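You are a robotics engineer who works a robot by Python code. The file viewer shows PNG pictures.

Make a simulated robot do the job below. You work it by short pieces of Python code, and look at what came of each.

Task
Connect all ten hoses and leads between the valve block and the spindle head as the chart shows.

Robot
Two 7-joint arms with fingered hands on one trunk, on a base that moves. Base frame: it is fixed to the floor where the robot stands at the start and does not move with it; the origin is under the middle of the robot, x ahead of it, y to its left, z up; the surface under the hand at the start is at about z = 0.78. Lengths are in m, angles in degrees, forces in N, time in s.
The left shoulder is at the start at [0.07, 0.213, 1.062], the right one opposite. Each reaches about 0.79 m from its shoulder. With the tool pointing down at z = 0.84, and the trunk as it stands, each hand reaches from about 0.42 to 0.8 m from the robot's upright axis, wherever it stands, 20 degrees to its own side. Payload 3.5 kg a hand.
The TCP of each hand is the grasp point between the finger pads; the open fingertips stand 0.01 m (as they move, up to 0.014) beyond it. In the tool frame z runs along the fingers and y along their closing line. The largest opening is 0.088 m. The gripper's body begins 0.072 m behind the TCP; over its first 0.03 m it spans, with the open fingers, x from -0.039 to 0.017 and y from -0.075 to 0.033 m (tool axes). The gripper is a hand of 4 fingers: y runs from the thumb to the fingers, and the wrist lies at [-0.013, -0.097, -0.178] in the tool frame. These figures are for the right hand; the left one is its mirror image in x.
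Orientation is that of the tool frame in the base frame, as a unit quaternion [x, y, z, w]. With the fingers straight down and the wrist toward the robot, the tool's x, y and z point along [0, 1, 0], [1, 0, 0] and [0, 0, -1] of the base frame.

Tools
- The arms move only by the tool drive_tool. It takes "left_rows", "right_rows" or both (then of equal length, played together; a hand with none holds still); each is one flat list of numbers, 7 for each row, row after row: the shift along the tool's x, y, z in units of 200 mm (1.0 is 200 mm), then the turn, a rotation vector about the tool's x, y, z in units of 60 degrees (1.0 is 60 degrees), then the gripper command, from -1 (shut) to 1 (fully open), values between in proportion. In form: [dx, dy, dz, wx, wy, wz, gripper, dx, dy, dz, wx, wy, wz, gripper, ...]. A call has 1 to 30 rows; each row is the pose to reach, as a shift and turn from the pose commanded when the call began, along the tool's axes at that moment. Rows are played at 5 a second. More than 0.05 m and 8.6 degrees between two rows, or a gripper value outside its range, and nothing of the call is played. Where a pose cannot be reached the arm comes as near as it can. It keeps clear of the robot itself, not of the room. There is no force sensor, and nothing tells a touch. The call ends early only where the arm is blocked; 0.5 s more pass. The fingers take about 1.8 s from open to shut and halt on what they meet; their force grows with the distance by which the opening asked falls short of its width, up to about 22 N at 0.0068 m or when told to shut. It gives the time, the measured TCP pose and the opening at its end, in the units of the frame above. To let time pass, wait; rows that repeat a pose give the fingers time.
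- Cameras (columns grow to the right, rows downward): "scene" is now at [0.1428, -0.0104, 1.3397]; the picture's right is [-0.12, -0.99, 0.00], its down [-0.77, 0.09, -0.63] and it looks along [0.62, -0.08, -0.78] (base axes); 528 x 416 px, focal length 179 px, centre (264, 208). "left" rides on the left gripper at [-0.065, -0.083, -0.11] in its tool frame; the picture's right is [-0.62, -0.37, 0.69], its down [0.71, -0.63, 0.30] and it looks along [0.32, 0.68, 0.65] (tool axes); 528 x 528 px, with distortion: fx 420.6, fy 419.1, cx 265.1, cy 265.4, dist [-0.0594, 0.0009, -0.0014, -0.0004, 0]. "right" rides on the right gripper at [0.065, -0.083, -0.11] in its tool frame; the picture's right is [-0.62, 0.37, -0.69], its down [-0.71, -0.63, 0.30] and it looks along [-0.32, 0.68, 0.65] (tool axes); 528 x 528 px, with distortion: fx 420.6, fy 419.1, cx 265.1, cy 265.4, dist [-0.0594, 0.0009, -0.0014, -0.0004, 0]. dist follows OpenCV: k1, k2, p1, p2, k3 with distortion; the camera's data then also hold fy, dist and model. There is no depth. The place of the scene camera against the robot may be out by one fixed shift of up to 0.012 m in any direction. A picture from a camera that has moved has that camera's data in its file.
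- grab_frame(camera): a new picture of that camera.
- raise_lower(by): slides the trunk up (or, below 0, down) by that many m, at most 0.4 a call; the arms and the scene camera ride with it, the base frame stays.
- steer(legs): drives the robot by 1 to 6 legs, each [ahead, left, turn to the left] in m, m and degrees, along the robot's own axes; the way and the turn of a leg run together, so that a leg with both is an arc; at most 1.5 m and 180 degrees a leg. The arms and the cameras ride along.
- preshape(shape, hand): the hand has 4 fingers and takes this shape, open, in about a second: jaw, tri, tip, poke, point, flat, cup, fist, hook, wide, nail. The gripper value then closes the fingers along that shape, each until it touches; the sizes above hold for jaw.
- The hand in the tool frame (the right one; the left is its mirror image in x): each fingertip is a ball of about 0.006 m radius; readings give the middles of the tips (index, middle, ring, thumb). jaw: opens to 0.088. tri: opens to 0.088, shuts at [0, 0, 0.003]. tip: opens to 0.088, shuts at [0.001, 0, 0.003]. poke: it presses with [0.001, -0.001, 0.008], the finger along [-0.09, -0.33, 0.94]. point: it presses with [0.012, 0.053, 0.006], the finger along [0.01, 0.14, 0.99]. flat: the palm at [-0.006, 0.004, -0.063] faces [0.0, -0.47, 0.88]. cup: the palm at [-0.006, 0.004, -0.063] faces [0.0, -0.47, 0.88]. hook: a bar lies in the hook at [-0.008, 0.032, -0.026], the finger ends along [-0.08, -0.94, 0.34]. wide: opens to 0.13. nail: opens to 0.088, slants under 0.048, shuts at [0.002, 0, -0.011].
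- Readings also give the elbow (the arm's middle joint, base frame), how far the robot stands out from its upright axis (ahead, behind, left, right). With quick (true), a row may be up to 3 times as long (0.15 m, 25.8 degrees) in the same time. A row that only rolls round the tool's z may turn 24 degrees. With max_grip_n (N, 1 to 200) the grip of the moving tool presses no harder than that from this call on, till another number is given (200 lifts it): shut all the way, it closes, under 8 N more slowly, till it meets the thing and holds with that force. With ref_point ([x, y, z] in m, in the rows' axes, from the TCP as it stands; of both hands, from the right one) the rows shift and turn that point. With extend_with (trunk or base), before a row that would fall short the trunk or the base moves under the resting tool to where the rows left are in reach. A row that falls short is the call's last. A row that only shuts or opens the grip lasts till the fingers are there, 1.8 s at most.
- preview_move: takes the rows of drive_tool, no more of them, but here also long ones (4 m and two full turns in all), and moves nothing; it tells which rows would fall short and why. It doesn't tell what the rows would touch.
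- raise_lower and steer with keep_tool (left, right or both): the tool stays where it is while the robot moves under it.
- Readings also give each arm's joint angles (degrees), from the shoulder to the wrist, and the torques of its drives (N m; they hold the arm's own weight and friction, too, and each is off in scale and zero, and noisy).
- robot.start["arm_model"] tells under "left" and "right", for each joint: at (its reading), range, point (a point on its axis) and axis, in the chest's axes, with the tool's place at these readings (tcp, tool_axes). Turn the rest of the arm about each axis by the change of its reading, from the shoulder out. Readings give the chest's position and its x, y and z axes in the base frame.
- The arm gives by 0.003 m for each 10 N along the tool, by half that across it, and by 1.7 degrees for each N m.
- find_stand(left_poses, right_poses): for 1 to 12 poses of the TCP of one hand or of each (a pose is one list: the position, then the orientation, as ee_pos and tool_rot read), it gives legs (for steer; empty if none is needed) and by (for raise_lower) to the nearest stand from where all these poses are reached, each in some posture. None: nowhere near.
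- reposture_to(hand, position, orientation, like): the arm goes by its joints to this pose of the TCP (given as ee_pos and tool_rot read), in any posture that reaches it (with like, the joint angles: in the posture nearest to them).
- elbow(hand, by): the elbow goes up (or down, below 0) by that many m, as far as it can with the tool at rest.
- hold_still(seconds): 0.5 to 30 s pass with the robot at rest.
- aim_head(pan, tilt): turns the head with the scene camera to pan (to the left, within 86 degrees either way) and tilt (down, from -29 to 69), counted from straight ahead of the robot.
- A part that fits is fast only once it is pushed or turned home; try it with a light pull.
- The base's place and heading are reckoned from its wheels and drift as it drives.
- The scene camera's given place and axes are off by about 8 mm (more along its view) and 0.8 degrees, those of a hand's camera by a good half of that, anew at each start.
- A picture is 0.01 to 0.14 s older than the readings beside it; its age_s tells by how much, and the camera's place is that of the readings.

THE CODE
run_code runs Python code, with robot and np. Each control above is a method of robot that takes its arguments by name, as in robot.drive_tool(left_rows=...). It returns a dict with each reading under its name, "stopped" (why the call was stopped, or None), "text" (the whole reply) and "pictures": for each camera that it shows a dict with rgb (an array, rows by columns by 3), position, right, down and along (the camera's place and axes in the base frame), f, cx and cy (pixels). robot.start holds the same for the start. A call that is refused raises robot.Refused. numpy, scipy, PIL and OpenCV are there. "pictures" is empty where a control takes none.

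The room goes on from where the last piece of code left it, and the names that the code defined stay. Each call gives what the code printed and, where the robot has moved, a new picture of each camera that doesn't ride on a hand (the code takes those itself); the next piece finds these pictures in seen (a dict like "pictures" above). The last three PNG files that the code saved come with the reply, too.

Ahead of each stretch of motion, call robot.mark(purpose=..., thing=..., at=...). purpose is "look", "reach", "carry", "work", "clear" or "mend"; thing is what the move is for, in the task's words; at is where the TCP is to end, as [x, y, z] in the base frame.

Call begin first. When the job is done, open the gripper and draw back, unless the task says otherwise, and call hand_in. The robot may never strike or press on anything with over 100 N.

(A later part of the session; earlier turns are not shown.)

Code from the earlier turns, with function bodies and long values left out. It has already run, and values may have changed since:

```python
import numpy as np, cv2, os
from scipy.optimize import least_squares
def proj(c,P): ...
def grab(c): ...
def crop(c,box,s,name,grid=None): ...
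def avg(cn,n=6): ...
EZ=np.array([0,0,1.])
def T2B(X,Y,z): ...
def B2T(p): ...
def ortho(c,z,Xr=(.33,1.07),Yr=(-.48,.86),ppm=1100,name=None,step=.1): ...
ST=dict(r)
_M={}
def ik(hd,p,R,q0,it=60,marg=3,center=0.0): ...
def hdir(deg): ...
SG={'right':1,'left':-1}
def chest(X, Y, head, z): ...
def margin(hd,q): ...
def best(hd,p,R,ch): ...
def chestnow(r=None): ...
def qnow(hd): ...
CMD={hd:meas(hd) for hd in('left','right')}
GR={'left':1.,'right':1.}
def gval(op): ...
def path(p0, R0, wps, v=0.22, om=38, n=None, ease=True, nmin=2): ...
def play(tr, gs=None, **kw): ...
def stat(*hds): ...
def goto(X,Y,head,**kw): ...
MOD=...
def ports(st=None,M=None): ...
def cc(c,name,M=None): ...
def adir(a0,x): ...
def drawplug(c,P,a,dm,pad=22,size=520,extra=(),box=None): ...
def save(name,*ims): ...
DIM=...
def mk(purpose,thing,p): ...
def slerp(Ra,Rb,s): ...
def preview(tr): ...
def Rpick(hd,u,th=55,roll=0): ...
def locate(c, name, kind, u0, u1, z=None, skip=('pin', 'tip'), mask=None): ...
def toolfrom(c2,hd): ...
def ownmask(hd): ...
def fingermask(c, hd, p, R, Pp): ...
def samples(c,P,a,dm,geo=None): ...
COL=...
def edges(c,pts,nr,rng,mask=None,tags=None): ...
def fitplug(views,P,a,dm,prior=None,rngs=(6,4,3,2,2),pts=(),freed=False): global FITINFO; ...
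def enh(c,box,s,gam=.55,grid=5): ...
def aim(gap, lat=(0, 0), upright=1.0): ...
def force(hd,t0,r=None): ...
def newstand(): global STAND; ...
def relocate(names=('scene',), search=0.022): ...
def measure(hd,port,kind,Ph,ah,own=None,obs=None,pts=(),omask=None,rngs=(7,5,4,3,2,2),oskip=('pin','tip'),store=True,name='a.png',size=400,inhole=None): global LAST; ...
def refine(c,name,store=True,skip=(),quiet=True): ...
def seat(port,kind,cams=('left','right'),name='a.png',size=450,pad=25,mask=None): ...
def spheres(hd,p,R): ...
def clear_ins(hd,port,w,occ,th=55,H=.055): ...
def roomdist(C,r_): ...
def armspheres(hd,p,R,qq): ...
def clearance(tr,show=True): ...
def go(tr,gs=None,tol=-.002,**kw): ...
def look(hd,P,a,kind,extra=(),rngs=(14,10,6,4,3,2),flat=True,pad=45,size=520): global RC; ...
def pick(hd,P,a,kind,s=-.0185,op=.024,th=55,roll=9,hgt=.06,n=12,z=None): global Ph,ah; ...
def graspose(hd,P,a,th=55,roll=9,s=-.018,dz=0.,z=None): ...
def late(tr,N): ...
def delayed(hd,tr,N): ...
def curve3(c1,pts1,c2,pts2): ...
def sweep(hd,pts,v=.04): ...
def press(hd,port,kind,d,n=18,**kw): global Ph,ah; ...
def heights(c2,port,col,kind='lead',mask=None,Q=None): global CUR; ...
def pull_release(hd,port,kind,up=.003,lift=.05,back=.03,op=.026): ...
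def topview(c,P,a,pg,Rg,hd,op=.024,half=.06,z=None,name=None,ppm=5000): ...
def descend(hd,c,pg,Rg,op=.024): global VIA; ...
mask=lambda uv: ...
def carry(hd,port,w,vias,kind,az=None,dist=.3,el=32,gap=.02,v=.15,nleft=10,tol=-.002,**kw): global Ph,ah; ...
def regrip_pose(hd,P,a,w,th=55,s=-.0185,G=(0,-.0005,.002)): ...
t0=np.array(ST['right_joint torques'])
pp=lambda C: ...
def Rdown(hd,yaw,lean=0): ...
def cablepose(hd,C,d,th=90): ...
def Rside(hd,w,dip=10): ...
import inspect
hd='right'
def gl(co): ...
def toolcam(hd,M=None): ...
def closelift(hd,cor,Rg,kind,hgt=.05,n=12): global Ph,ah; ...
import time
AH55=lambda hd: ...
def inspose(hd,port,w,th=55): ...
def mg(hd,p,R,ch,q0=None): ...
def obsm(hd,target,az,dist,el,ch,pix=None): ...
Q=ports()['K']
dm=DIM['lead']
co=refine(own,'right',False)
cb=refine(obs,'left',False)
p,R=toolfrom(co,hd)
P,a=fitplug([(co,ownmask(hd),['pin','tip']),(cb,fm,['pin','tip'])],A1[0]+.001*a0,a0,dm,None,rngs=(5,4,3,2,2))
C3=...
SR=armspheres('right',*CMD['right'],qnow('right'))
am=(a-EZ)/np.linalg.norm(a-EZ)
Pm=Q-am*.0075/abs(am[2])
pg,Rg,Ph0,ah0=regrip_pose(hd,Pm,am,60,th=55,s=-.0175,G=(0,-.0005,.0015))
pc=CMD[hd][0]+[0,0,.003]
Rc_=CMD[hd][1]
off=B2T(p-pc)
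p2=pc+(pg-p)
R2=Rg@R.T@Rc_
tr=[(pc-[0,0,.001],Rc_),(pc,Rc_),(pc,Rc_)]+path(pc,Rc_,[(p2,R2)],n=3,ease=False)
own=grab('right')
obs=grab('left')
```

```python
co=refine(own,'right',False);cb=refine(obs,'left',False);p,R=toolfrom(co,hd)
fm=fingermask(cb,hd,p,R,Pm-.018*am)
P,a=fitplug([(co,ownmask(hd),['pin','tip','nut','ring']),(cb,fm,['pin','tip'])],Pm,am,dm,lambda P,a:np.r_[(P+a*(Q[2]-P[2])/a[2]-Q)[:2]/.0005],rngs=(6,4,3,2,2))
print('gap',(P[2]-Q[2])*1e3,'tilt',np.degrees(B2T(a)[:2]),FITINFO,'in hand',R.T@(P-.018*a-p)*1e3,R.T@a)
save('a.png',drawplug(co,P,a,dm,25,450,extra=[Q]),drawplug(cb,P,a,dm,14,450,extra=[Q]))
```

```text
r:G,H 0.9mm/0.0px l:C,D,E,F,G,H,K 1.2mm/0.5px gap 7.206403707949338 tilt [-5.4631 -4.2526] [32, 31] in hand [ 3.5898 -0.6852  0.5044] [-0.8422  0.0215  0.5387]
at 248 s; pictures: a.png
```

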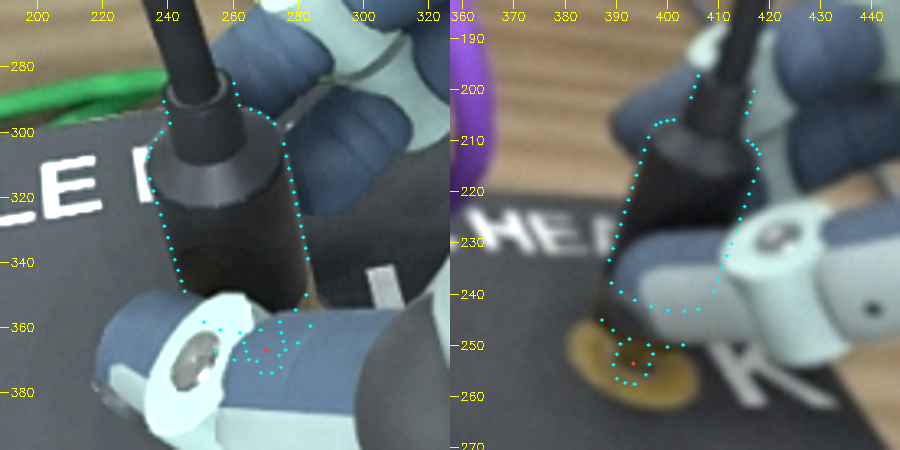

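```python
p1,R1_=CMD[hd];p1=p1-a*.0035;mk('mend','black lead, new grip in port K',p1)
r=play({hd:[(p1,R1_)]*2},{hd:[GR[hd],-1]},max_grip_n=15);print(r['right_opening'],r['right_fingertips'])
Ph=R.T@(P-p+a*.0035);ah=R.T@a
Ph,ah=measure(hd,'K','lead',Ph,ah,rngs=(5,4,3,2,2),store=False);print(force(hd,t0))
```

```text
0.0088 [[0.0071, 0.0087, 0.0029], [-0.0073, 0.0085, 0.0046], [-0.0212, -0.0059, -0.0467], [-0.0004, -0.014, 0.0029]]
r:G,H 1.3mm/0.0px l:C,D,E,F,G,H,K 1.4mm/0.3px tip-port T mm [ 1.  -0.3 -2.9] nut gap 7.1 tilt [-3.4 -2.2] in hand [-14.8  -0.2  12.4] [-0.813  0.035  0.581] [27, 38]
[-3.9 -3.5  2.5]
at 249 s; pictures: scene, a.png
```

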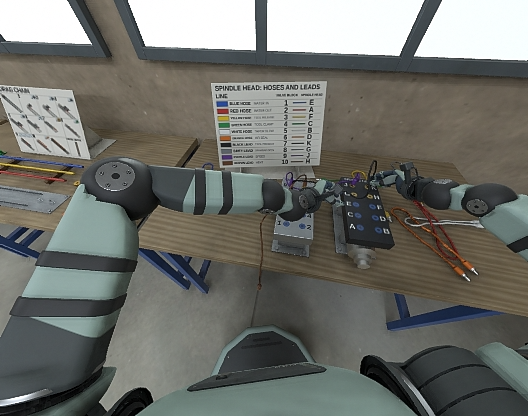

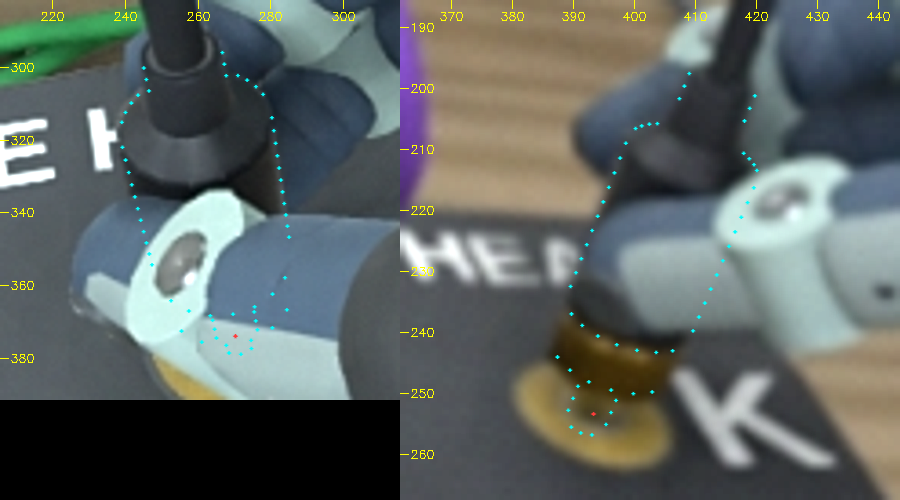

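```python
p1,R1_=aim(-.004,(0,-.0005));mk('work','black lead into port K',p1)
p2=p1-[0,0,.0145]-hdir(60)*.08*.0145
r=play({hd:path(*CMD[hd],[(p1,R1_)],n=2,ease=False)+path(p1,R1_,[(p2,R1_)],n=5,ease=False)},max_grip_n=18);print('F',force(hd,t0),r[hd+'_opening'])
Ph,ah=measure(hd,'K','lead',Ph,ah,rngs=(6,5,4,3,2,2),store=False,inhole=.001);print('give',(B2T(LAST['p']-CMD[hd][0])*1e3).round(1))
```

```text
F [-2.2 -5.7 13.1] 0.0068
r:G,H 1.5mm/0.0px l:C,D,E,F,G,H,K 2.0mm/0.3px tip-port T mm [-0.2  0.1 -8.5] nut gap 1.5 tilt [-1.   2.1] in hand [-12.5  -1.3  11.4] [-0.805 -0.008  0.593] [24, 33]
give [ 0.2 -2.2  5.6]
at 251 s; pictures: scene, a.png
```

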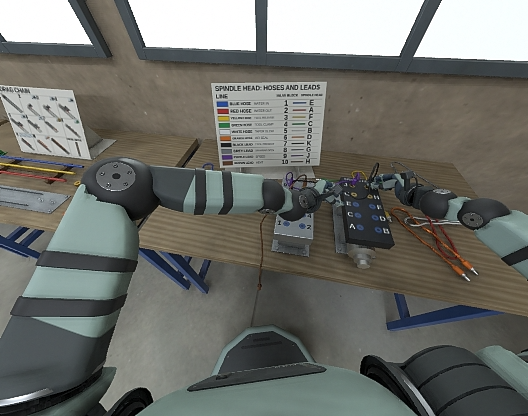

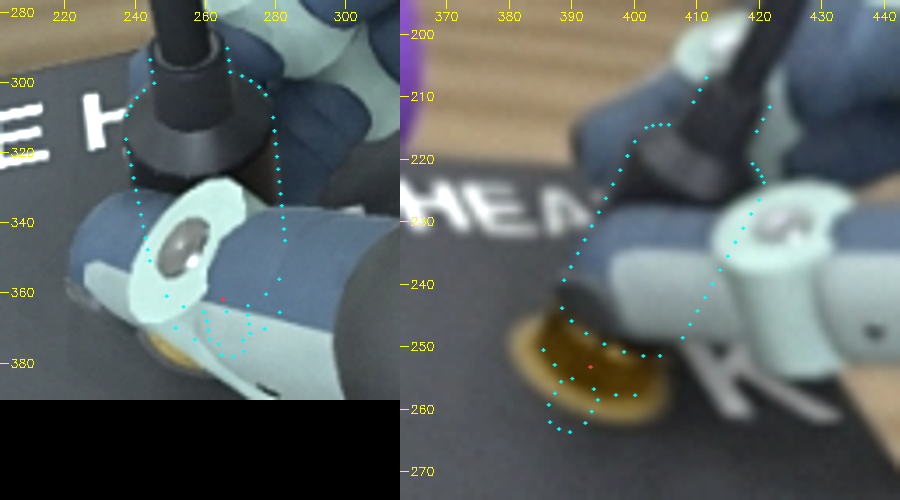

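```python
press(hd,'K','lead',.0035,n=20)
```

```text
F [-3.2 -5.3 17.6] 0.0078
r:G,H 1.5mm/0.0px l:C,D,E,F,G,H,K 1.9mm/0.3px tip-port T mm [-0.1  0.2 -8.5] nut gap 1.5 tilt [-0.5  1.8] in hand [-13.2  -0.9  10.9] [-0.809 -0.003  0.587] [22, 33]
give [ 0.2 -0.9  9.4]
at 252 s; pictures: scene, a.png
```

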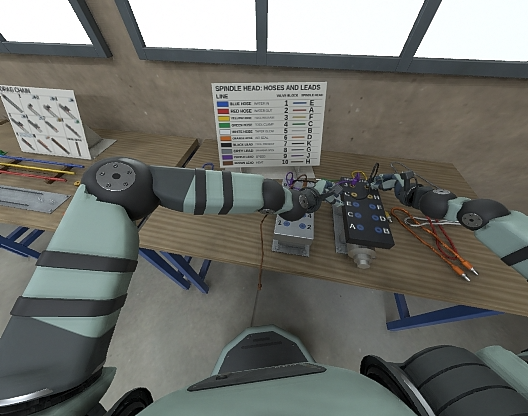

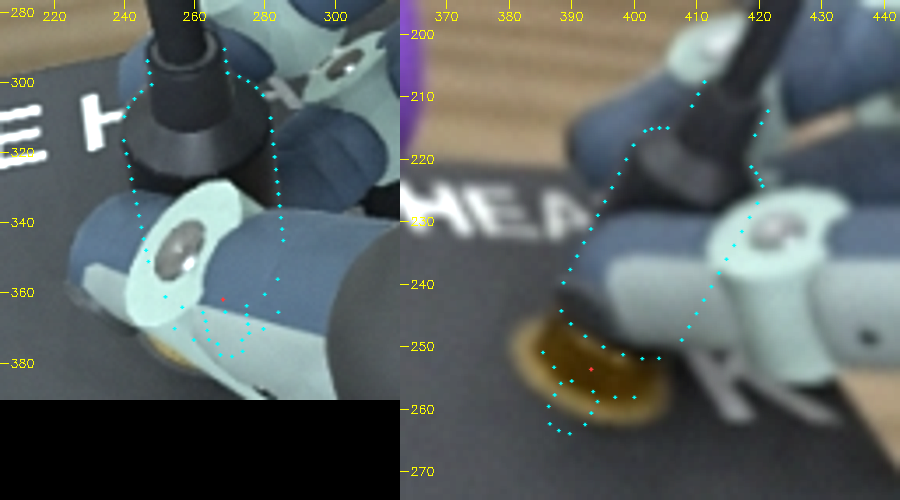

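```python
r=pull_release(hd,'K','lead',up=.003);V=seat('K','lead');heights(V[-1],'J','purple');heights(V[-1],'K','black');save('b.png',V[0]['rgb'],V[-1]['rgb'])
```

```text
pull F [-6.8 -4.3  1.3]
l:C,D,E,F,G,H 1.2mm/0.2px r:G,H 1.5mm/0.1px K nut gap 1.2 tilt [2.2 2.5] [45, 43]
J gap by front edge, by rear edge [np.float64(1.4), np.float64(2.62)]
K gap by front edge, by rear edge [np.float64(0.45), np.float64(-0.25)]
at 256 s; pictures: scene, a.png, b.png
```

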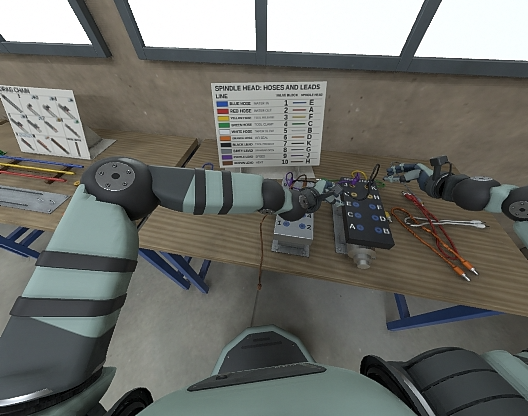

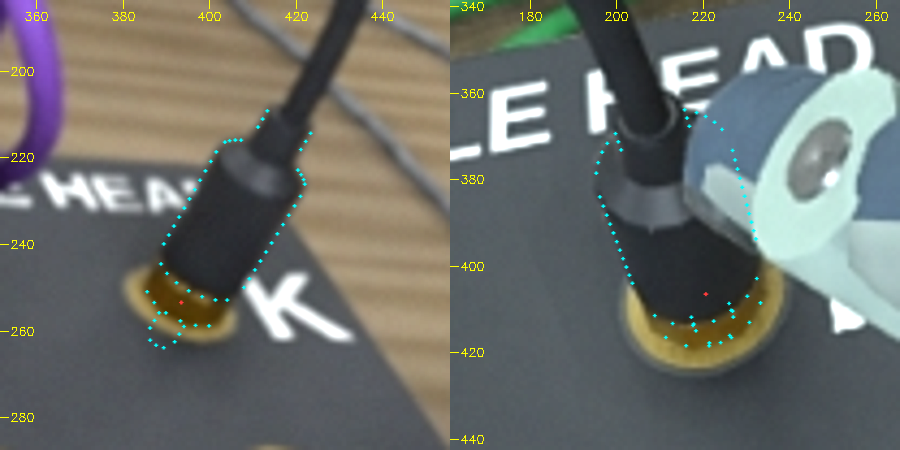

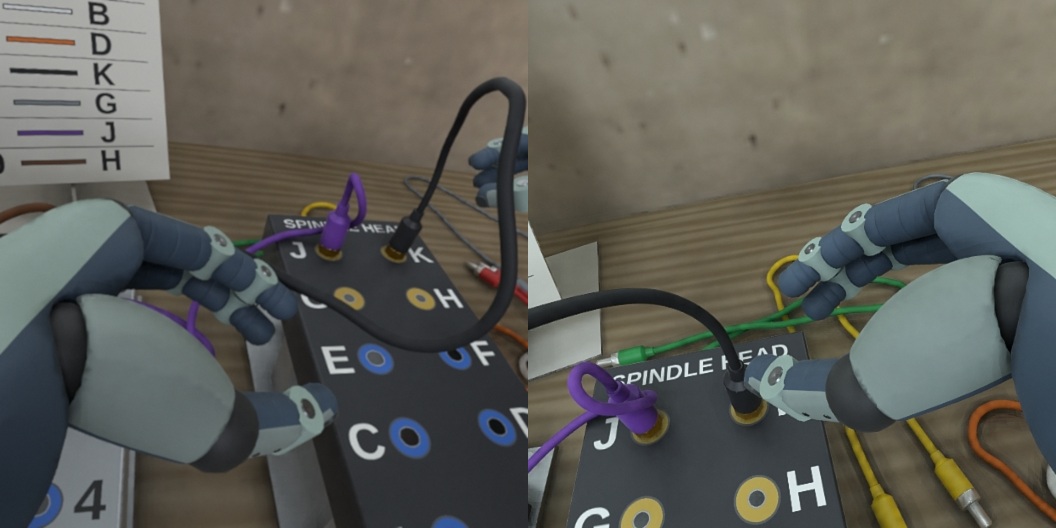

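```python
cs=avg('scene',5);c_=cc(cs,'scene')
save('a.png',enh(cs,(240,140,500,300),4,.8,20))
ortho(c_,MOD['zt']+.005,(.36,1.06),(-.48,.3),1300,'b.png',.05);stat()
```

```text
left T [0.541  0.1934 0.9497] err mm [ 1.6  0.9 -0.4] deg 0.24 open 0.0249 q [111.0, -3.1, 68.9, 93.5, 18.8, 25.2, 21.8] elb [0.3  0.57 1.15]
right T [0.6477 0.0444 0.9676] err mm [-0.5  0.4 -1. ] deg 0.37 open 0.0266 q [152.2, 96.8, 44.4, 107.9, 46.7, 11.4, -16.0] elb [ 0.24 -0.15  1.04]
at 256 s; pictures: a.png, b.png
```

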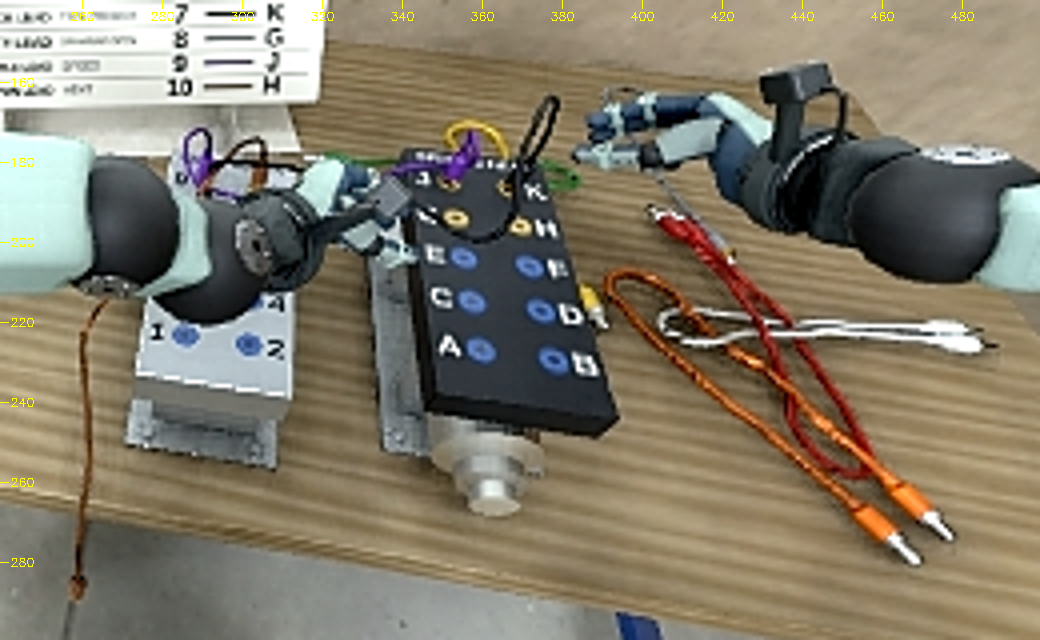

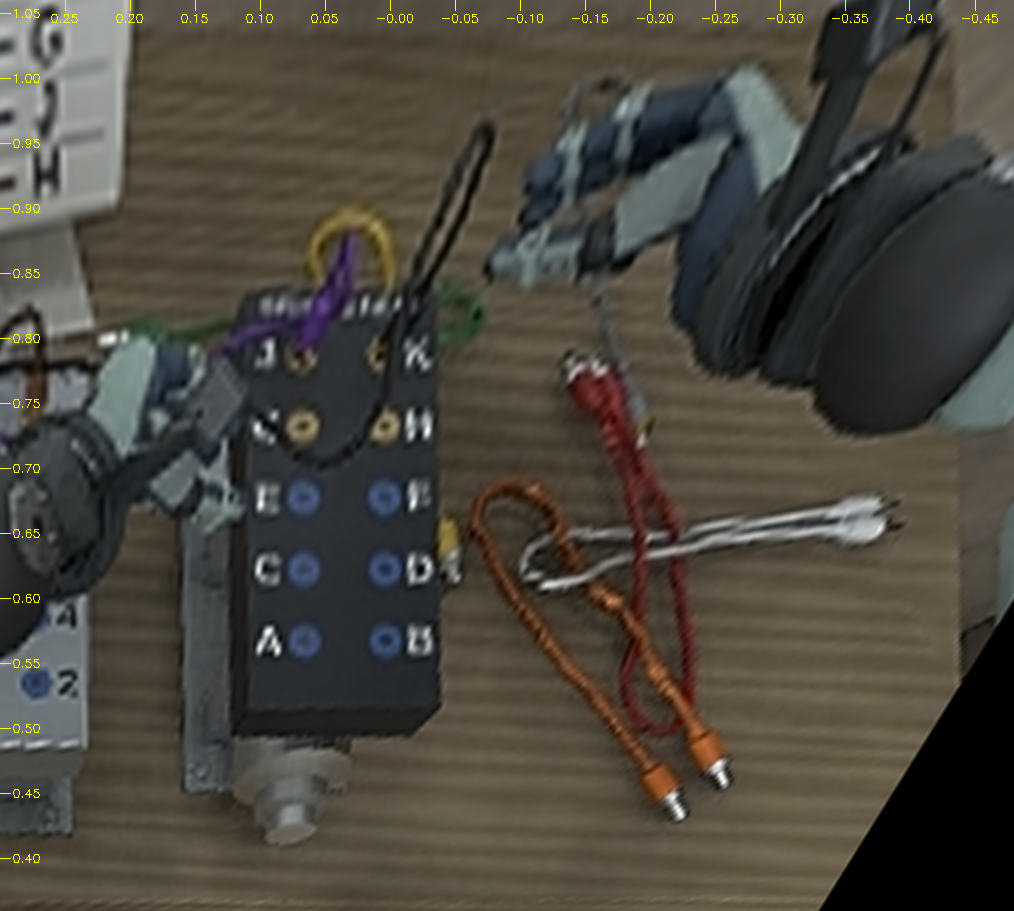

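```python
print(np.degrees(_M['right'][1]).round())
def bm(hd,p,R,ch):
    m_,q_=best(hd,p,R,ch);return -99 if m_ is None else round(m_)
ZT=MOD['zt'];t_=time.time()
G2=graspose('right',T2B(.775,-.325,ZT+.0072),hdir(-150));G1=graspose('right',T2B(.725,-.195,ZT+.0072),hdir(-165))
for hz in (1.06,):
  for head in (0,20,40,60):
    for Y in (-.1,0,.1,.2):
        print(hz,head,Y,[(X,bm('right',*G2,chest(X,Y,head,hz)),bm('right',*G1,chest(X,Y,head,hz))) for X in (.08,.17)])
print(time.time()-t_)
```

```text
[[ -66.  170.]
 [ -23.  147.]
 [-147.  147.]
 [   2.  144.]
 [ -84.   84.]
 [-115.  115.]
 [-172.  172.]]
1.06 0 -0.1 [(0.08, -99, -99), (0.17, -99, -99)]
1.06 0 0 [(0.08, -99, -99), (0.17, 12, -99)]
1.06 0 0.1 [(0.08, -99, -99), (0.17, 10, 5)]
1.06 0 0.2 [(0.08, -99, -99), (0.17, -99, 14)]
1.06 20 -0.1 [(0.08, -99, -99), (0.17, 14, 3)]
1.06 20 0 [(0.08, -99, -99), (0.17, 25, 10)]
1.06 20 0.1 [(0.08, -99, -99), (0.17, 36, 21)]
1.06 20 0.2 [(0.08, -99, -99), (0.17, 44, 33)]
1.06 40 -0.1 [(0.08, 39, 24), (0.17, 36, 23)]
1.06 40 0 [(0.08, 45, 38), (0.17, 46, 34)]
1.06 40 0.1 [(0.08, 34, 46), (0.17, 51, 44)]
1.06 40 0.2 [(0.08, -99, 43), (0.17, 61, 49)]
1.06 60 -0.1 [(0.08, 61, 43), (0.17, 52, 45)]
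1.06 60 0 [(0.08, 56, 53), (0.17, 56, 49)]
1.06 60 0.1 [(0.08, 38, 60), (0.17, 66, 52)]
1.06 60 0.2 [(0.08, -99, 48), (0.17, 54, 61)]
4.618828535079956
at 256 s; pictures: none, as the robot has not moved
```

```python
t_=time.time()
for st in [(.17,.2,20,1.06),(.17,.2,20,1.16),(.14,.18,28,1.06),(.14,.18,28,1.16),(.12,.12,30,1.12),(.17,.26,15,1.12),(.17,.26,25,1.12)]:
    ch_=chest(*st);o=[bm('right',*G2,ch_),bm('right',*G1,ch_)]
    for port,w in [('G',35),('G',55),('8',50),('8',70),('H',50)]:
        o.append((port,w,bm('right',*inspose('right',port,w),ch_),obsm('left',ports()[port]+[0,0,.015],w+82,.31,30,ch_)))
    print(st,o,round(time.time()-t_))
```

```text
(0.17, 0.2, 20, 1.06) [44, 33, ('G', 35, -99, 30), ('G', 55, -99, 4), ('8', 50, -99, 18), ('8', 70, -99, -99), ('H', 50, -99, 8)] 4
(0.17, 0.2, 20, 1.16) [22, 36, ('G', 35, -99, 34), ('G', 55, -99, 6), ('8', 50, 9, 25), ('8', 70, 12, 3), ('H', 50, -99, 13)] 7
(0.14, 0.18, 28, 1.06) [45, 40, ('G', 35, -99, 41), ('G', 55, -99, 17), ('8', 50, 3, 37), ('8', 70, -99, 8), ('H', 50, -99, 26)] 10
(0.14, 0.18, 28, 1.16) [-99, 41, ('G', 35, -99, 45), ('G', 55, -99, 18), ('8', 50, 10, 40), ('8', 70, 13, 15), ('H', 50, -99, 26)] 13
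(0.12, 0.12, 30, 1.12) [33, 39, ('G', 35, -99, 48), ('G', 55, -99, 27), ('8', 50, 8, 51), ('8', 70, 17, 23), ('H', 50, -99, 30)] 16
(0.17, 0.26, 15, 1.12) [-99, 36, ('G', 35, -99, 27), ('G', 55, -99, 4), ('8', 50, 6, 12), ('8', 70, 5, -99), ('H', 50, -99, 10)] 19
(0.17, 0.26, 25, 1.12) [21, 45, ('G', 35, -99, 36), ('G', 55, -99, 9), ('8', 50, -99, 20), ('8', 70, -99, 3), ('H', 50, -99, 18)] 23
at 256 s; pictures: none, as the robot has not moved
```

```python
def atstand(p,R,st):
    # the pose now that the ride to stand st turns into p,R
    c0,Rc0_=chestnow();c1_,Rc1_=chest(st[0],st[1],st[2],c0[2]);M_=Rc0_@Rc1_.T;return c0+M_@(p-c1_),M_@R
def margins(hd,tr,ch=None):
    q=qnow(hd);c,Rc=ch or chestnow();o=[]
    for p,R in tr:
        q,e=ik(hd,Rc.T@(p-c),Rc.T@R,q,center=.3,marg=1);o.append(round(margin(hd,q)) if e<1e-3 else -99)
    return o
STP=(.14,.18,28)
pl,Rl=CMD['left'];print('left z',B2T(Rl[:,2]),'x',B2T(Rl[:,0]))
trl=path(pl,Rl,[(T2B(.61,.19,.955),Rl),(T2B(.665,.19,.965),Rl)],v=.12)
trl+=path(*trl[-1],[(T2B(.58,.24,.98),Rl),(T2B(.45,.32,1.03),Rl)],v=.2)
pr_,Rr=CMD['right'];pe,Re=atstand(G2[0]+[0,0,.11],G2[1],STP);print(B2T(pe))
trr=path(pr_,Rr,[(pr_+T2B(-.02,-.06,.01),slerp(Rr,Rpick('right',-60,55,9),.25)),(T2B(.58,-.17,.96),Rpick('right',-60,55,9)),(pe,Re)],v=.2,om=42)
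print(margins('left',trl),margins('right',trr));clearance({'left':trl,'right':trr});print(preview({'left':trl,'right':trr}))
```

```text
left z [ 0.1477 -0.8492 -0.5069] x [-0.1364  0.4902 -0.8609]
[ 0.5565 -0.3058  0.898 ]
[22, 21, 20, 17, 15, 11, 8, 7, 10, 17, 24, 30, 35, 34, 26, 21, 19] [37, 37, 32, 28, 25, 23, 21, 19, 19, 19, 20, 22, 25, 26, 24, 21, 17, 12, 7, 2, 1, 10, 30, 41, 44, 46, 48]
rows 27 near: {}
True
at 256 s; pictures: scene
```

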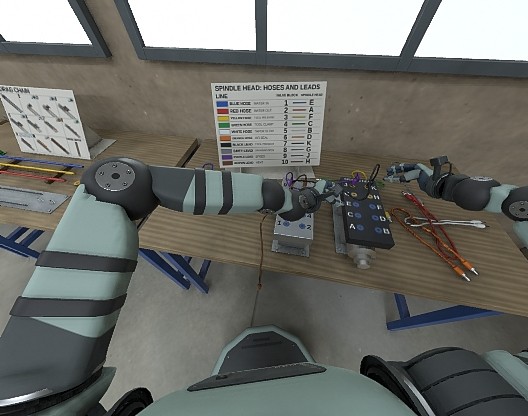

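```python
alt=path(pr_,Rr,[(pr_+T2B(-.015,-.06,.01),slerp(Rr,Re,.12)),(T2B(.61,-.2,.95),slerp(Rr,Re,.55)),(pe,Re)],v=.2,om=42)
ma=margins('right',alt);print(ma)
if min(ma)>1: trr=alt
CUR='grey';mk('reach','grey lead (the left hand moves the black cord off port G)',pe)
r=go({'left':trl,'right':trr},{'right':[gval(.024)]})
cs=avg('scene',5);c_=cc(cs,'scene')
save('a.png',enh(cs,(240,140,500,300),4,.8,20));save('b.png',grab('left')['rgb'],grab('right')['rgb']);stat()
```

```text
[37, 29, 18, 8, 2, 1, 1, 6, 17, 25, 34, 43, 48, 49, 49]
rows 27 near: {}
left T [0.45   0.3195 1.0276] err mm [-0.  -0.5 -2.4] deg 0.25 open 0.0249 q [126.4, 26.8, 71.6, 126.0, 25.1, 22.4, 27.5] elb [0.2  0.71 1.22]
right T [ 0.5551 -0.3056  0.8951] err mm [-1.4  0.2 -2.9] deg 0.48 open 0.0247 q [100.5, 41.0, -7.2, 23.2, 70.7, -30.1, -25.6] elb [0.41 0.   1.07]
at 263 s; pictures: scene, a.png, b.png
```

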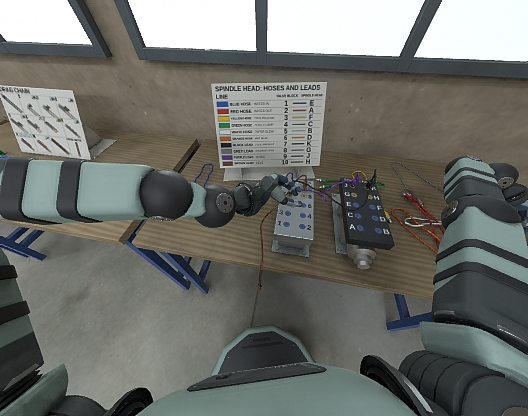

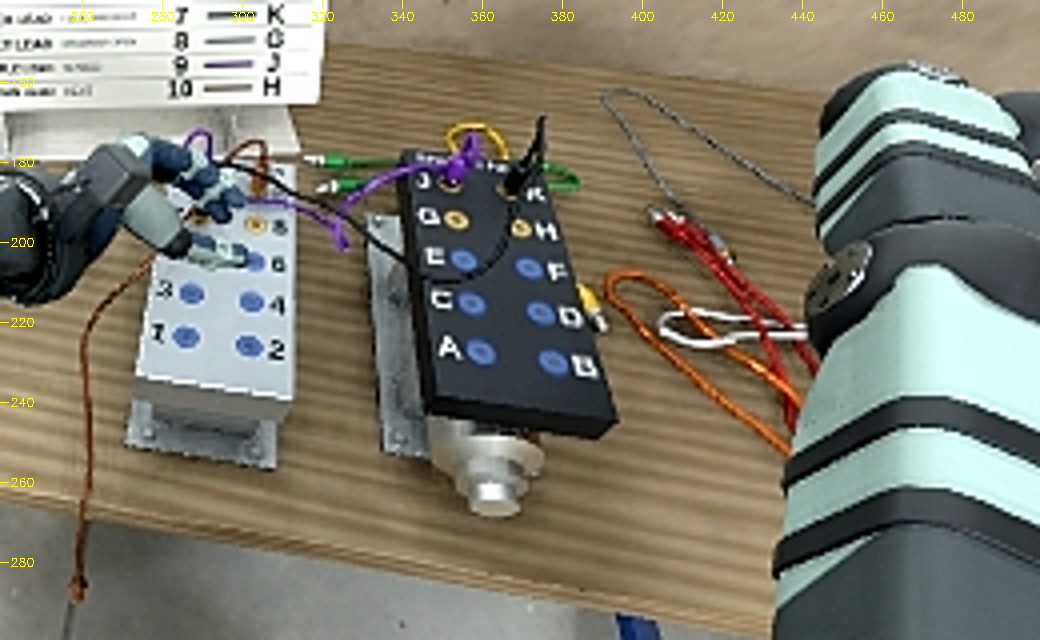

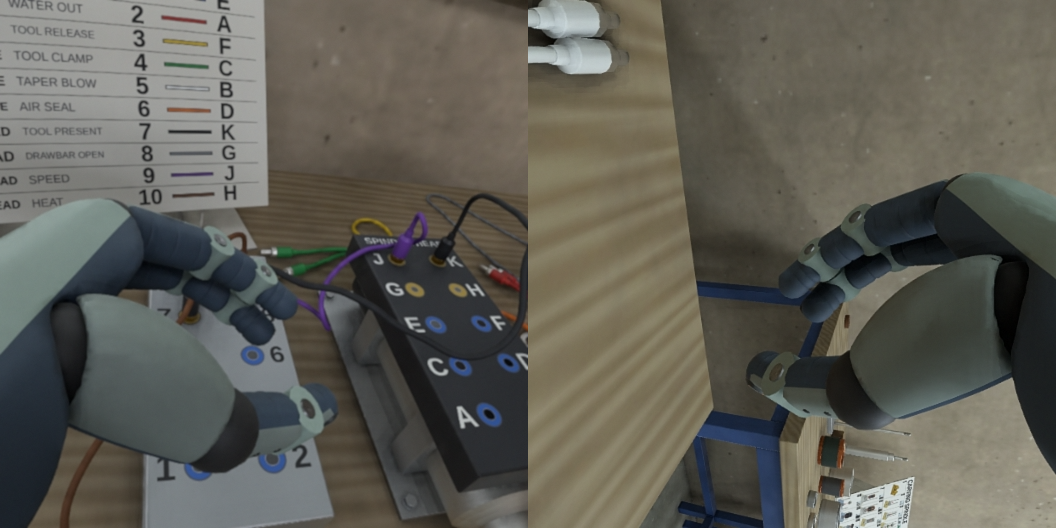

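```python
mk('reach','grey lead',G2[0]+[0,0,.11])
r=goto(*STP);newstand();relocate(('scene',));stat()
RC=grab('right');cs=avg('scene',4);save('a.png',crop(RC,(0,0,528,528),1.4,None,50));save('b.png',enh(cs,(300,140,528,330),4,.8,20))
```

```text
stand [ 0.14   0.183 28.3    1.059] offset [-4.4  4.2  0.1  0.1  0.1  7.3] [['1', '2', '3', '4', '6', 'A', 'B', 'C', 'D', 'E', 'F', 'G', 'H']] res 1.0
left T [0.5644 0.2782 1.0274] err mm [0. 0. 0.] deg 0.0 open 0.0249 q [126.4, 26.8, 71.6, 126.0, 25.1, 22.4, 27.5] elb [0.25 0.6  1.21]
right T [ 0.794  -0.3135  0.8971] err mm [0. 0. 0.] deg 0.0 open 0.0247 q [100.5, 41.1, -7.0, 23.2, 70.8, -29.8, -25.6] elb [ 0.59 -0.04  1.07]
at 265 s; pictures: scene, a.png, b.png
```

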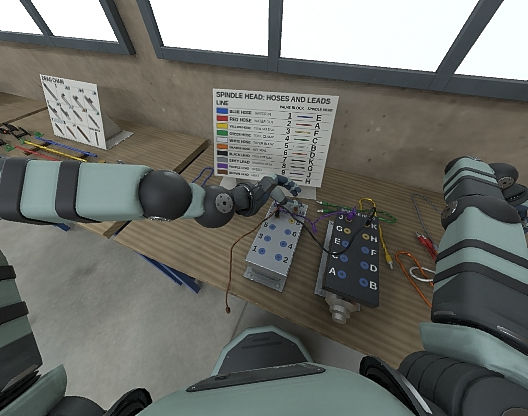

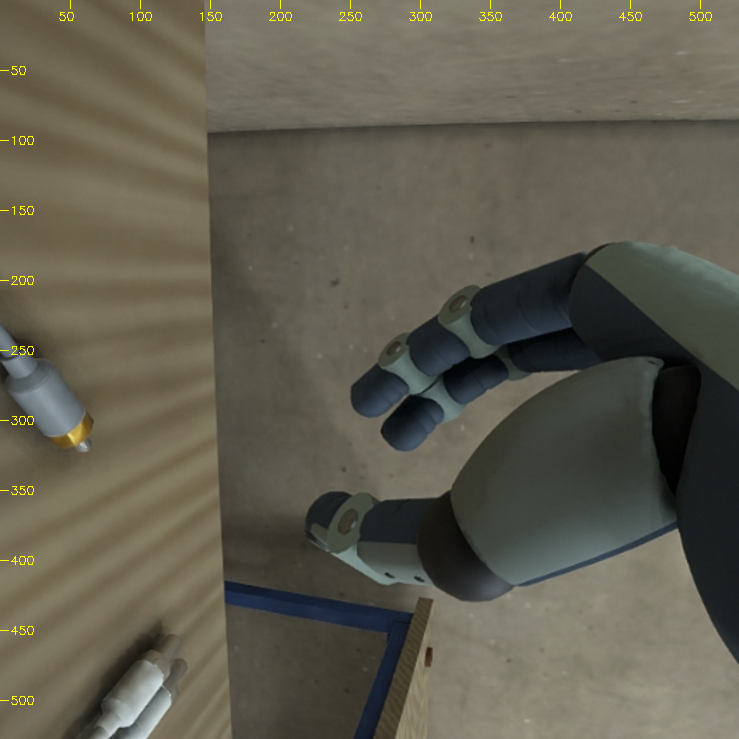

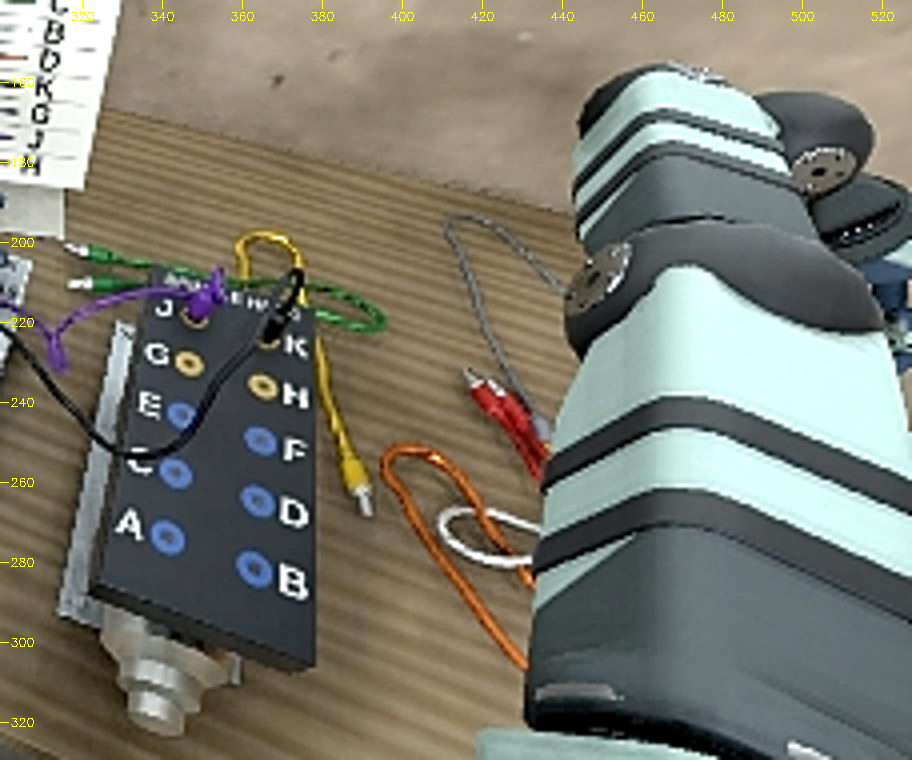

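```python
print(COL.keys());hd='right'
P,a,im=locate(RC,hd,'lead',(18,265),(50,302));save('b.png',im)
pg,Rg=graspose(hd,P,a);print(B2T(pg),bm(hd,pg,Rg,chestnow()))
mk('reach','grey lead',pg)
r=go({hd:path(*CMD[hd],[(pg+[0,0,.04],Rg)],v=.12)},{hd:[gval(.024)]})
P,a=look(hd,P,a,'lead')
```

```text
dict_keys(['purple', 'brown', 'black', 'grey', 'blue', 'red', 'yellow', 'green', 'white', 'orange'])
plug [ 0.7853 -0.3303  0.7896] u -146.1
[ 0.8016 -0.3195  0.7913] 44
rows 5 near: {}
plug [ 0.7865 -0.3309  0.7892] u -144.1 pitch -0.2 [48]
at 266 s; pictures: scene, b.png, a.png
```

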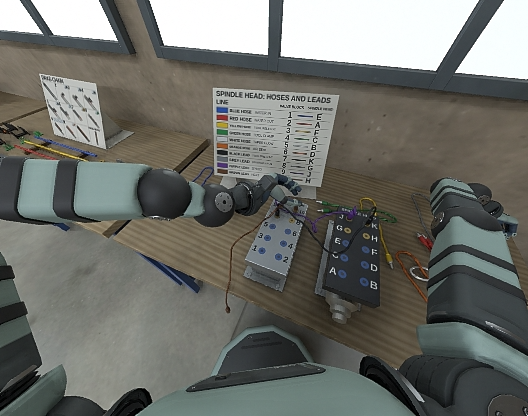

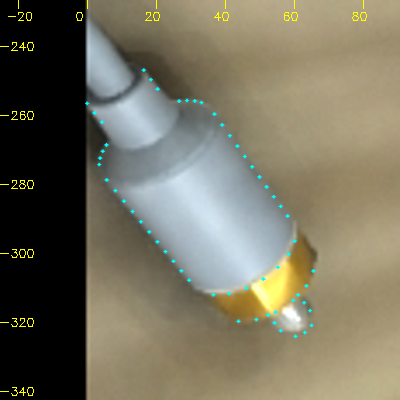

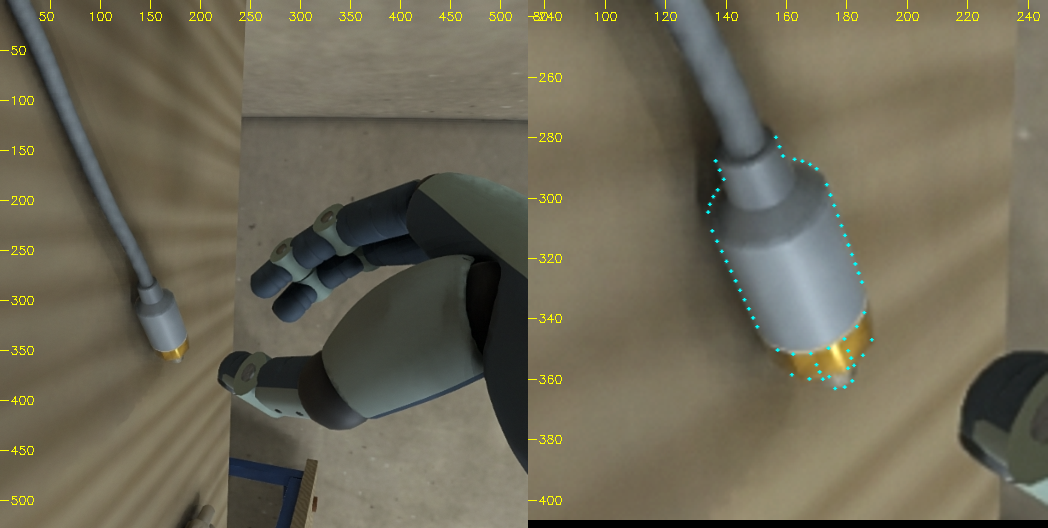

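```python
def blockclear(hd,port,w,th):
    p,R=inspose(hd,port,w,th);d=roomdist(*spheres(hd,p,R));return {k:round(v*1e3) for k,v in d.items() if v<.05}
for st in [(.01,.31,16),(.03,.27,5)]:
  ch_=chest(*st,1.06)
  for th in (55,62):
    print(st,th,[(w,bm('right',*inspose('right','G',w,th),ch_)) for w in (30,45,60)],blockclear('right','G',45,th),obsm('left',ports()['G']+[0,0,.015],130,.31,30,ch_))
print(bm(hd,*graspose(hd,P,a,62),chestnow()))
```

```text
(0.01, 0.31, 16) 55 [(30, 16), (45, 17), (60, 24)] {'spindle': 5, 'plugs': 16} 39
(0.01, 0.31, 16) 62 [(30, 16), (45, 17), (60, 24)] {'spindle': 4, 'plugs': 17} 39
(0.03, 0.27, 5) 55 [(30, 22), (45, 21), (60, 24)] {'spindle': 5, 'plugs': 16} 35
(0.03, 0.27, 5) 62 [(30, 21), (45, 19), (60, 25)] {'spindle': 4, 'plugs': 17} 35
52
at 266 s; pictures: none, as the robot has not moved
```

```python
pick(hd,P,a,'lead',s=-.018,th=61,roll=8,hgt=.06);print(ST['right_fingertips'])
```

```text
plug off plan T mm [ 0.7  2.  -1. ] [30]
opening 0.0061
axis at grip [ 2.2 -1.   3.7] theta 57.7 [16]
[[0.0083, 0.0086, 0.0037], [-0.0072, 0.0096, 0.0025], [-0.0214, -0.0042, -0.0552], [-0.0008, -0.0102, 0.0016]]
at 272 s; pictures: scene, a.png
```

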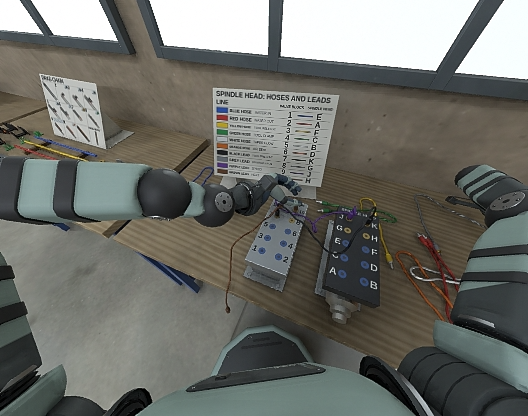

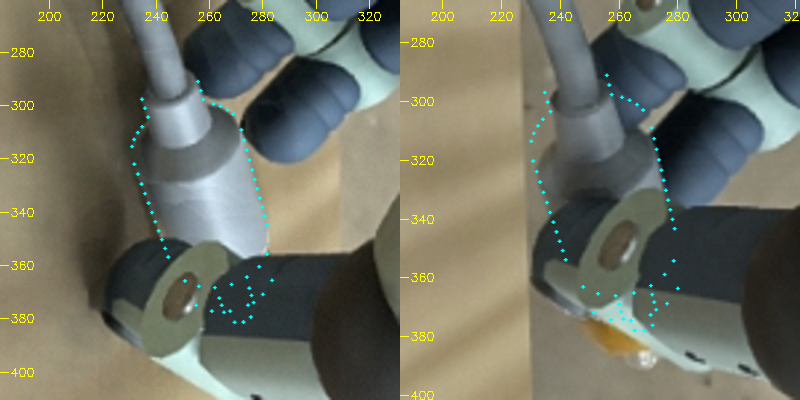

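```python
c=avg(hd,3);tc=toolcam(hd);tc['rgb']=c['rgb'];dm=DIM['lead']
P_,a_=fitplug([(tc,ownmask(hd),[])],Ph+ah*.005,ah,dm,lambda P,a:np.r_[(P-.02*a)[1]/.002],rngs=(8,5,3,2),pts=[(tc,.009,np.array([267.,387.]),1.),(tc,-.034,np.array([248.,300.]),1.5)])
def tipsrel(hd,P_,a_):
    e=np.cross(a_,[0,1,0])*-SG[hd];e/=np.linalg.norm(e);e*=np.sign(e[2]);y=np.cross(e,a_);y*=np.sign(y[1])
    for nm,t in zip(('index','middle','ring','thumb'),ST[hd+'_fingertips']):
        d=np.array(t)-P_
        if nm!='ring':print(nm,'s %.1f e %.1f y %.1f r %.1f'%(d@a_*1e3,d@e*1e3,d@y*1e3,np.hypot(d@e,d@y)*1e3))
print(P_*1e3,a_,FITINFO);tipsrel(hd,P_,a_)
save('a.png',drawplug(tc,P_,a_,dm,25,600),enh(c,(200,270,330,400),4.6,.6,20))
```

```text
[-16.6974  -2.8728  15.0924] [-0.8671 -0.15    0.4751] [12]
index s -28.8 e 2.0 y 7.2 r 7.5
middle s -16.1 e -6.5 y 10.2 r 12.1
thumb s -19.1 e -4.2 y -10.3 r 11.1
at 272 s; pictures: a.png
```

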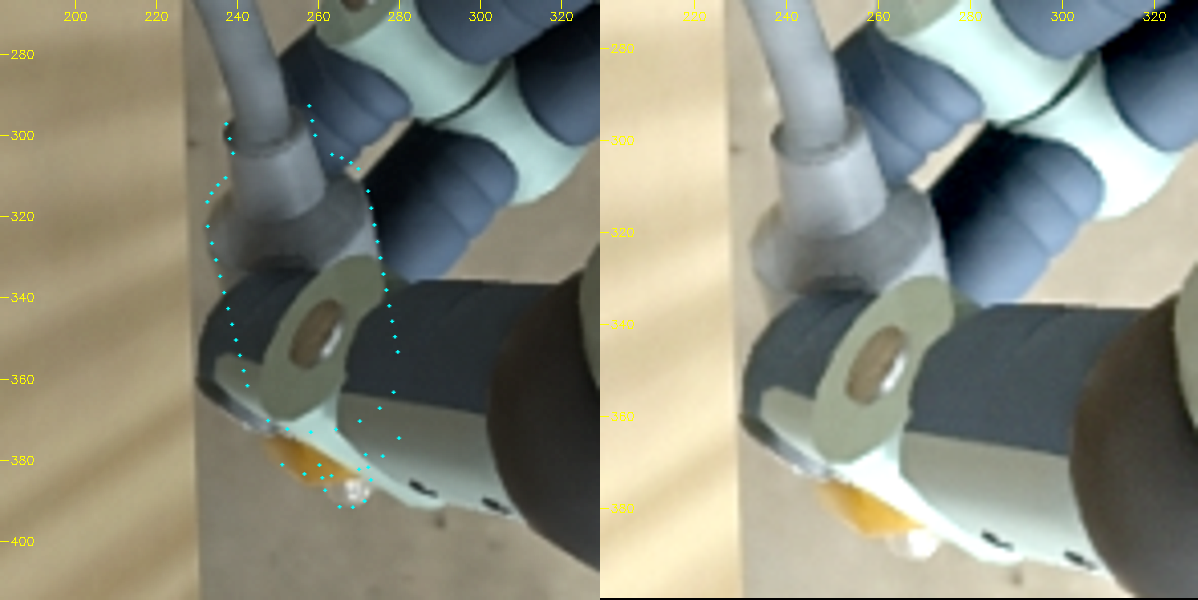

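```python
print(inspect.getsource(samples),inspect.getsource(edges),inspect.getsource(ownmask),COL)
save('a.png',enh(c,(220,285,300,400),8,.7,10))
```

```text
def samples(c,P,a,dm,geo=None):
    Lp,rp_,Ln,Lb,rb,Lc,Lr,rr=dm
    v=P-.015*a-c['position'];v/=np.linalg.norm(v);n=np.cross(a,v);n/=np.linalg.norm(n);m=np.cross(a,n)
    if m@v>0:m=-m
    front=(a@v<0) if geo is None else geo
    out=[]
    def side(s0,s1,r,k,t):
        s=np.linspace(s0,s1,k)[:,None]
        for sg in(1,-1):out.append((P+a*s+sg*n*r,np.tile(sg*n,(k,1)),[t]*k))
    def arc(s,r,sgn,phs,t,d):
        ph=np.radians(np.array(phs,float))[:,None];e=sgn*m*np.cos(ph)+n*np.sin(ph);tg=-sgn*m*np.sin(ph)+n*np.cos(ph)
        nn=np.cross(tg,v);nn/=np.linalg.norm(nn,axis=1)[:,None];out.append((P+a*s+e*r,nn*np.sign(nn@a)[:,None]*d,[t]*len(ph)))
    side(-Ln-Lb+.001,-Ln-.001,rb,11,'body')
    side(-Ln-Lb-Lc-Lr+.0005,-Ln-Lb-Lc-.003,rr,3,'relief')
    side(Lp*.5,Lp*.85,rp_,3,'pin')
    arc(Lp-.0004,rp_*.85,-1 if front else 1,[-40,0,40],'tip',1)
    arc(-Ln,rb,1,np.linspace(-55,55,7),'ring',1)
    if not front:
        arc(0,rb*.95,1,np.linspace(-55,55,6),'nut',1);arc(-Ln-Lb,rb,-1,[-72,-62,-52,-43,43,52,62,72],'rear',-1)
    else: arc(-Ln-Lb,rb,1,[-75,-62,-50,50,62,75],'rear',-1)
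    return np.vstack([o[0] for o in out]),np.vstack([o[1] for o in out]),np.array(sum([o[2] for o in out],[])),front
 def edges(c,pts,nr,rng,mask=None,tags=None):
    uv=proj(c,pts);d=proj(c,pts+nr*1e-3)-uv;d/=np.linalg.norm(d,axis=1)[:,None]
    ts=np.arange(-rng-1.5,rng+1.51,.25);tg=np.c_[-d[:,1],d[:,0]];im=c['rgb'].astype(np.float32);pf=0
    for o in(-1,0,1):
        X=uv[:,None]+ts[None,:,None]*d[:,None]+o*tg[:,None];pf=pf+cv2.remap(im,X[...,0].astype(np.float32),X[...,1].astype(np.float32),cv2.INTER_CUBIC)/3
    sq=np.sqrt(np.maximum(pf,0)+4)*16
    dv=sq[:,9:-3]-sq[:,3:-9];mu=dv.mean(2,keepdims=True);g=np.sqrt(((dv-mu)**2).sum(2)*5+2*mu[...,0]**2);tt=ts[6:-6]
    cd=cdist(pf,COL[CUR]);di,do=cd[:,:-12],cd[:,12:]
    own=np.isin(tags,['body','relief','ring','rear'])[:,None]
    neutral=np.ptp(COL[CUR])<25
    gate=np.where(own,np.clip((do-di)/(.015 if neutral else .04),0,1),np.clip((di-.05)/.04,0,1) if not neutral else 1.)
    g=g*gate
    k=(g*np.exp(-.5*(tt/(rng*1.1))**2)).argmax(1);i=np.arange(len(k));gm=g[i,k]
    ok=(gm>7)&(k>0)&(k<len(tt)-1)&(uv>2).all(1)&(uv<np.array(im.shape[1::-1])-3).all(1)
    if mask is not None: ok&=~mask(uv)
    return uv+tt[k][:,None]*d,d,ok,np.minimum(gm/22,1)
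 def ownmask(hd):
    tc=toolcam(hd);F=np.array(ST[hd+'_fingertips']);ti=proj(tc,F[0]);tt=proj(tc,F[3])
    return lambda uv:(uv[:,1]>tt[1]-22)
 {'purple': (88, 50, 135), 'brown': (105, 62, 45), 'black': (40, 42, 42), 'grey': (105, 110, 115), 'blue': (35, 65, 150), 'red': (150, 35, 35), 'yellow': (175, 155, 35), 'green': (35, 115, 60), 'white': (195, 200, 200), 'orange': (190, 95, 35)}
at 272 s; pictures: a.png
```

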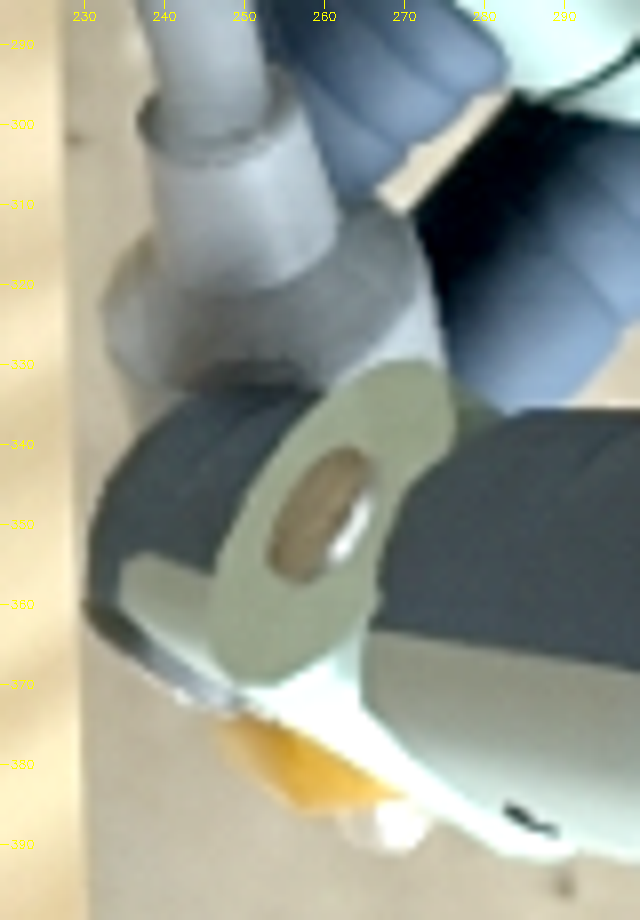

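```python
def manual(hd,tc,P0,a0,pts,width=None,contact=(1,3),rc=.0113):
    F=np.array(ST[hd+'_fingertips'])
    def res(x):
        P=P0+x[:3];a=adir(a0,x[3:]*30);r=[(proj(tc,P+a*s)-uv)/.7 for s,uv in pts]
        if width: r.append([(420*.0144/((P+a*width[0]-tc['position'])@tc['along'])-width[1])/.7])
        for i in contact: d=F[i]-P;r.append([(np.linalg.norm(d-a*(d@a))-rc)/.0006])
        return np.concatenate(r)
    s=least_squares(res,np.zeros(5),x_scale=.001);print('res',s.fun.round(1));return P0+s.x[:3],adir(a0,s.x[3:]*30)
P_,a_=manual(hd,tc,P_,a_,[(-.0366,np.array([246.5,298.7])),(-.027,np.array([252,320.5])),(.0095,np.array([267.5,387]))],(-.027,39.7))
print(P_*1e3,a_);tipsrel(hd,P_,a_);save('a.png',drawplug(tc,P_,a_,dm,25,600))
```

```text
res [ 0.5  0.6 -0.3 -0.8  0.3  0.1  0.8  1.2  0.6]
[-18.1554  -1.7027  17.0273] [-0.8637 -0.0963  0.4947]
index s -30.4 e 1.6 y 7.4 r 7.6
middle s -17.7 e -7.2 y 9.6 r 12.0
thumb s -21.8 e -4.8 y -10.6 r 11.7
at 272 s; pictures: a.png
```

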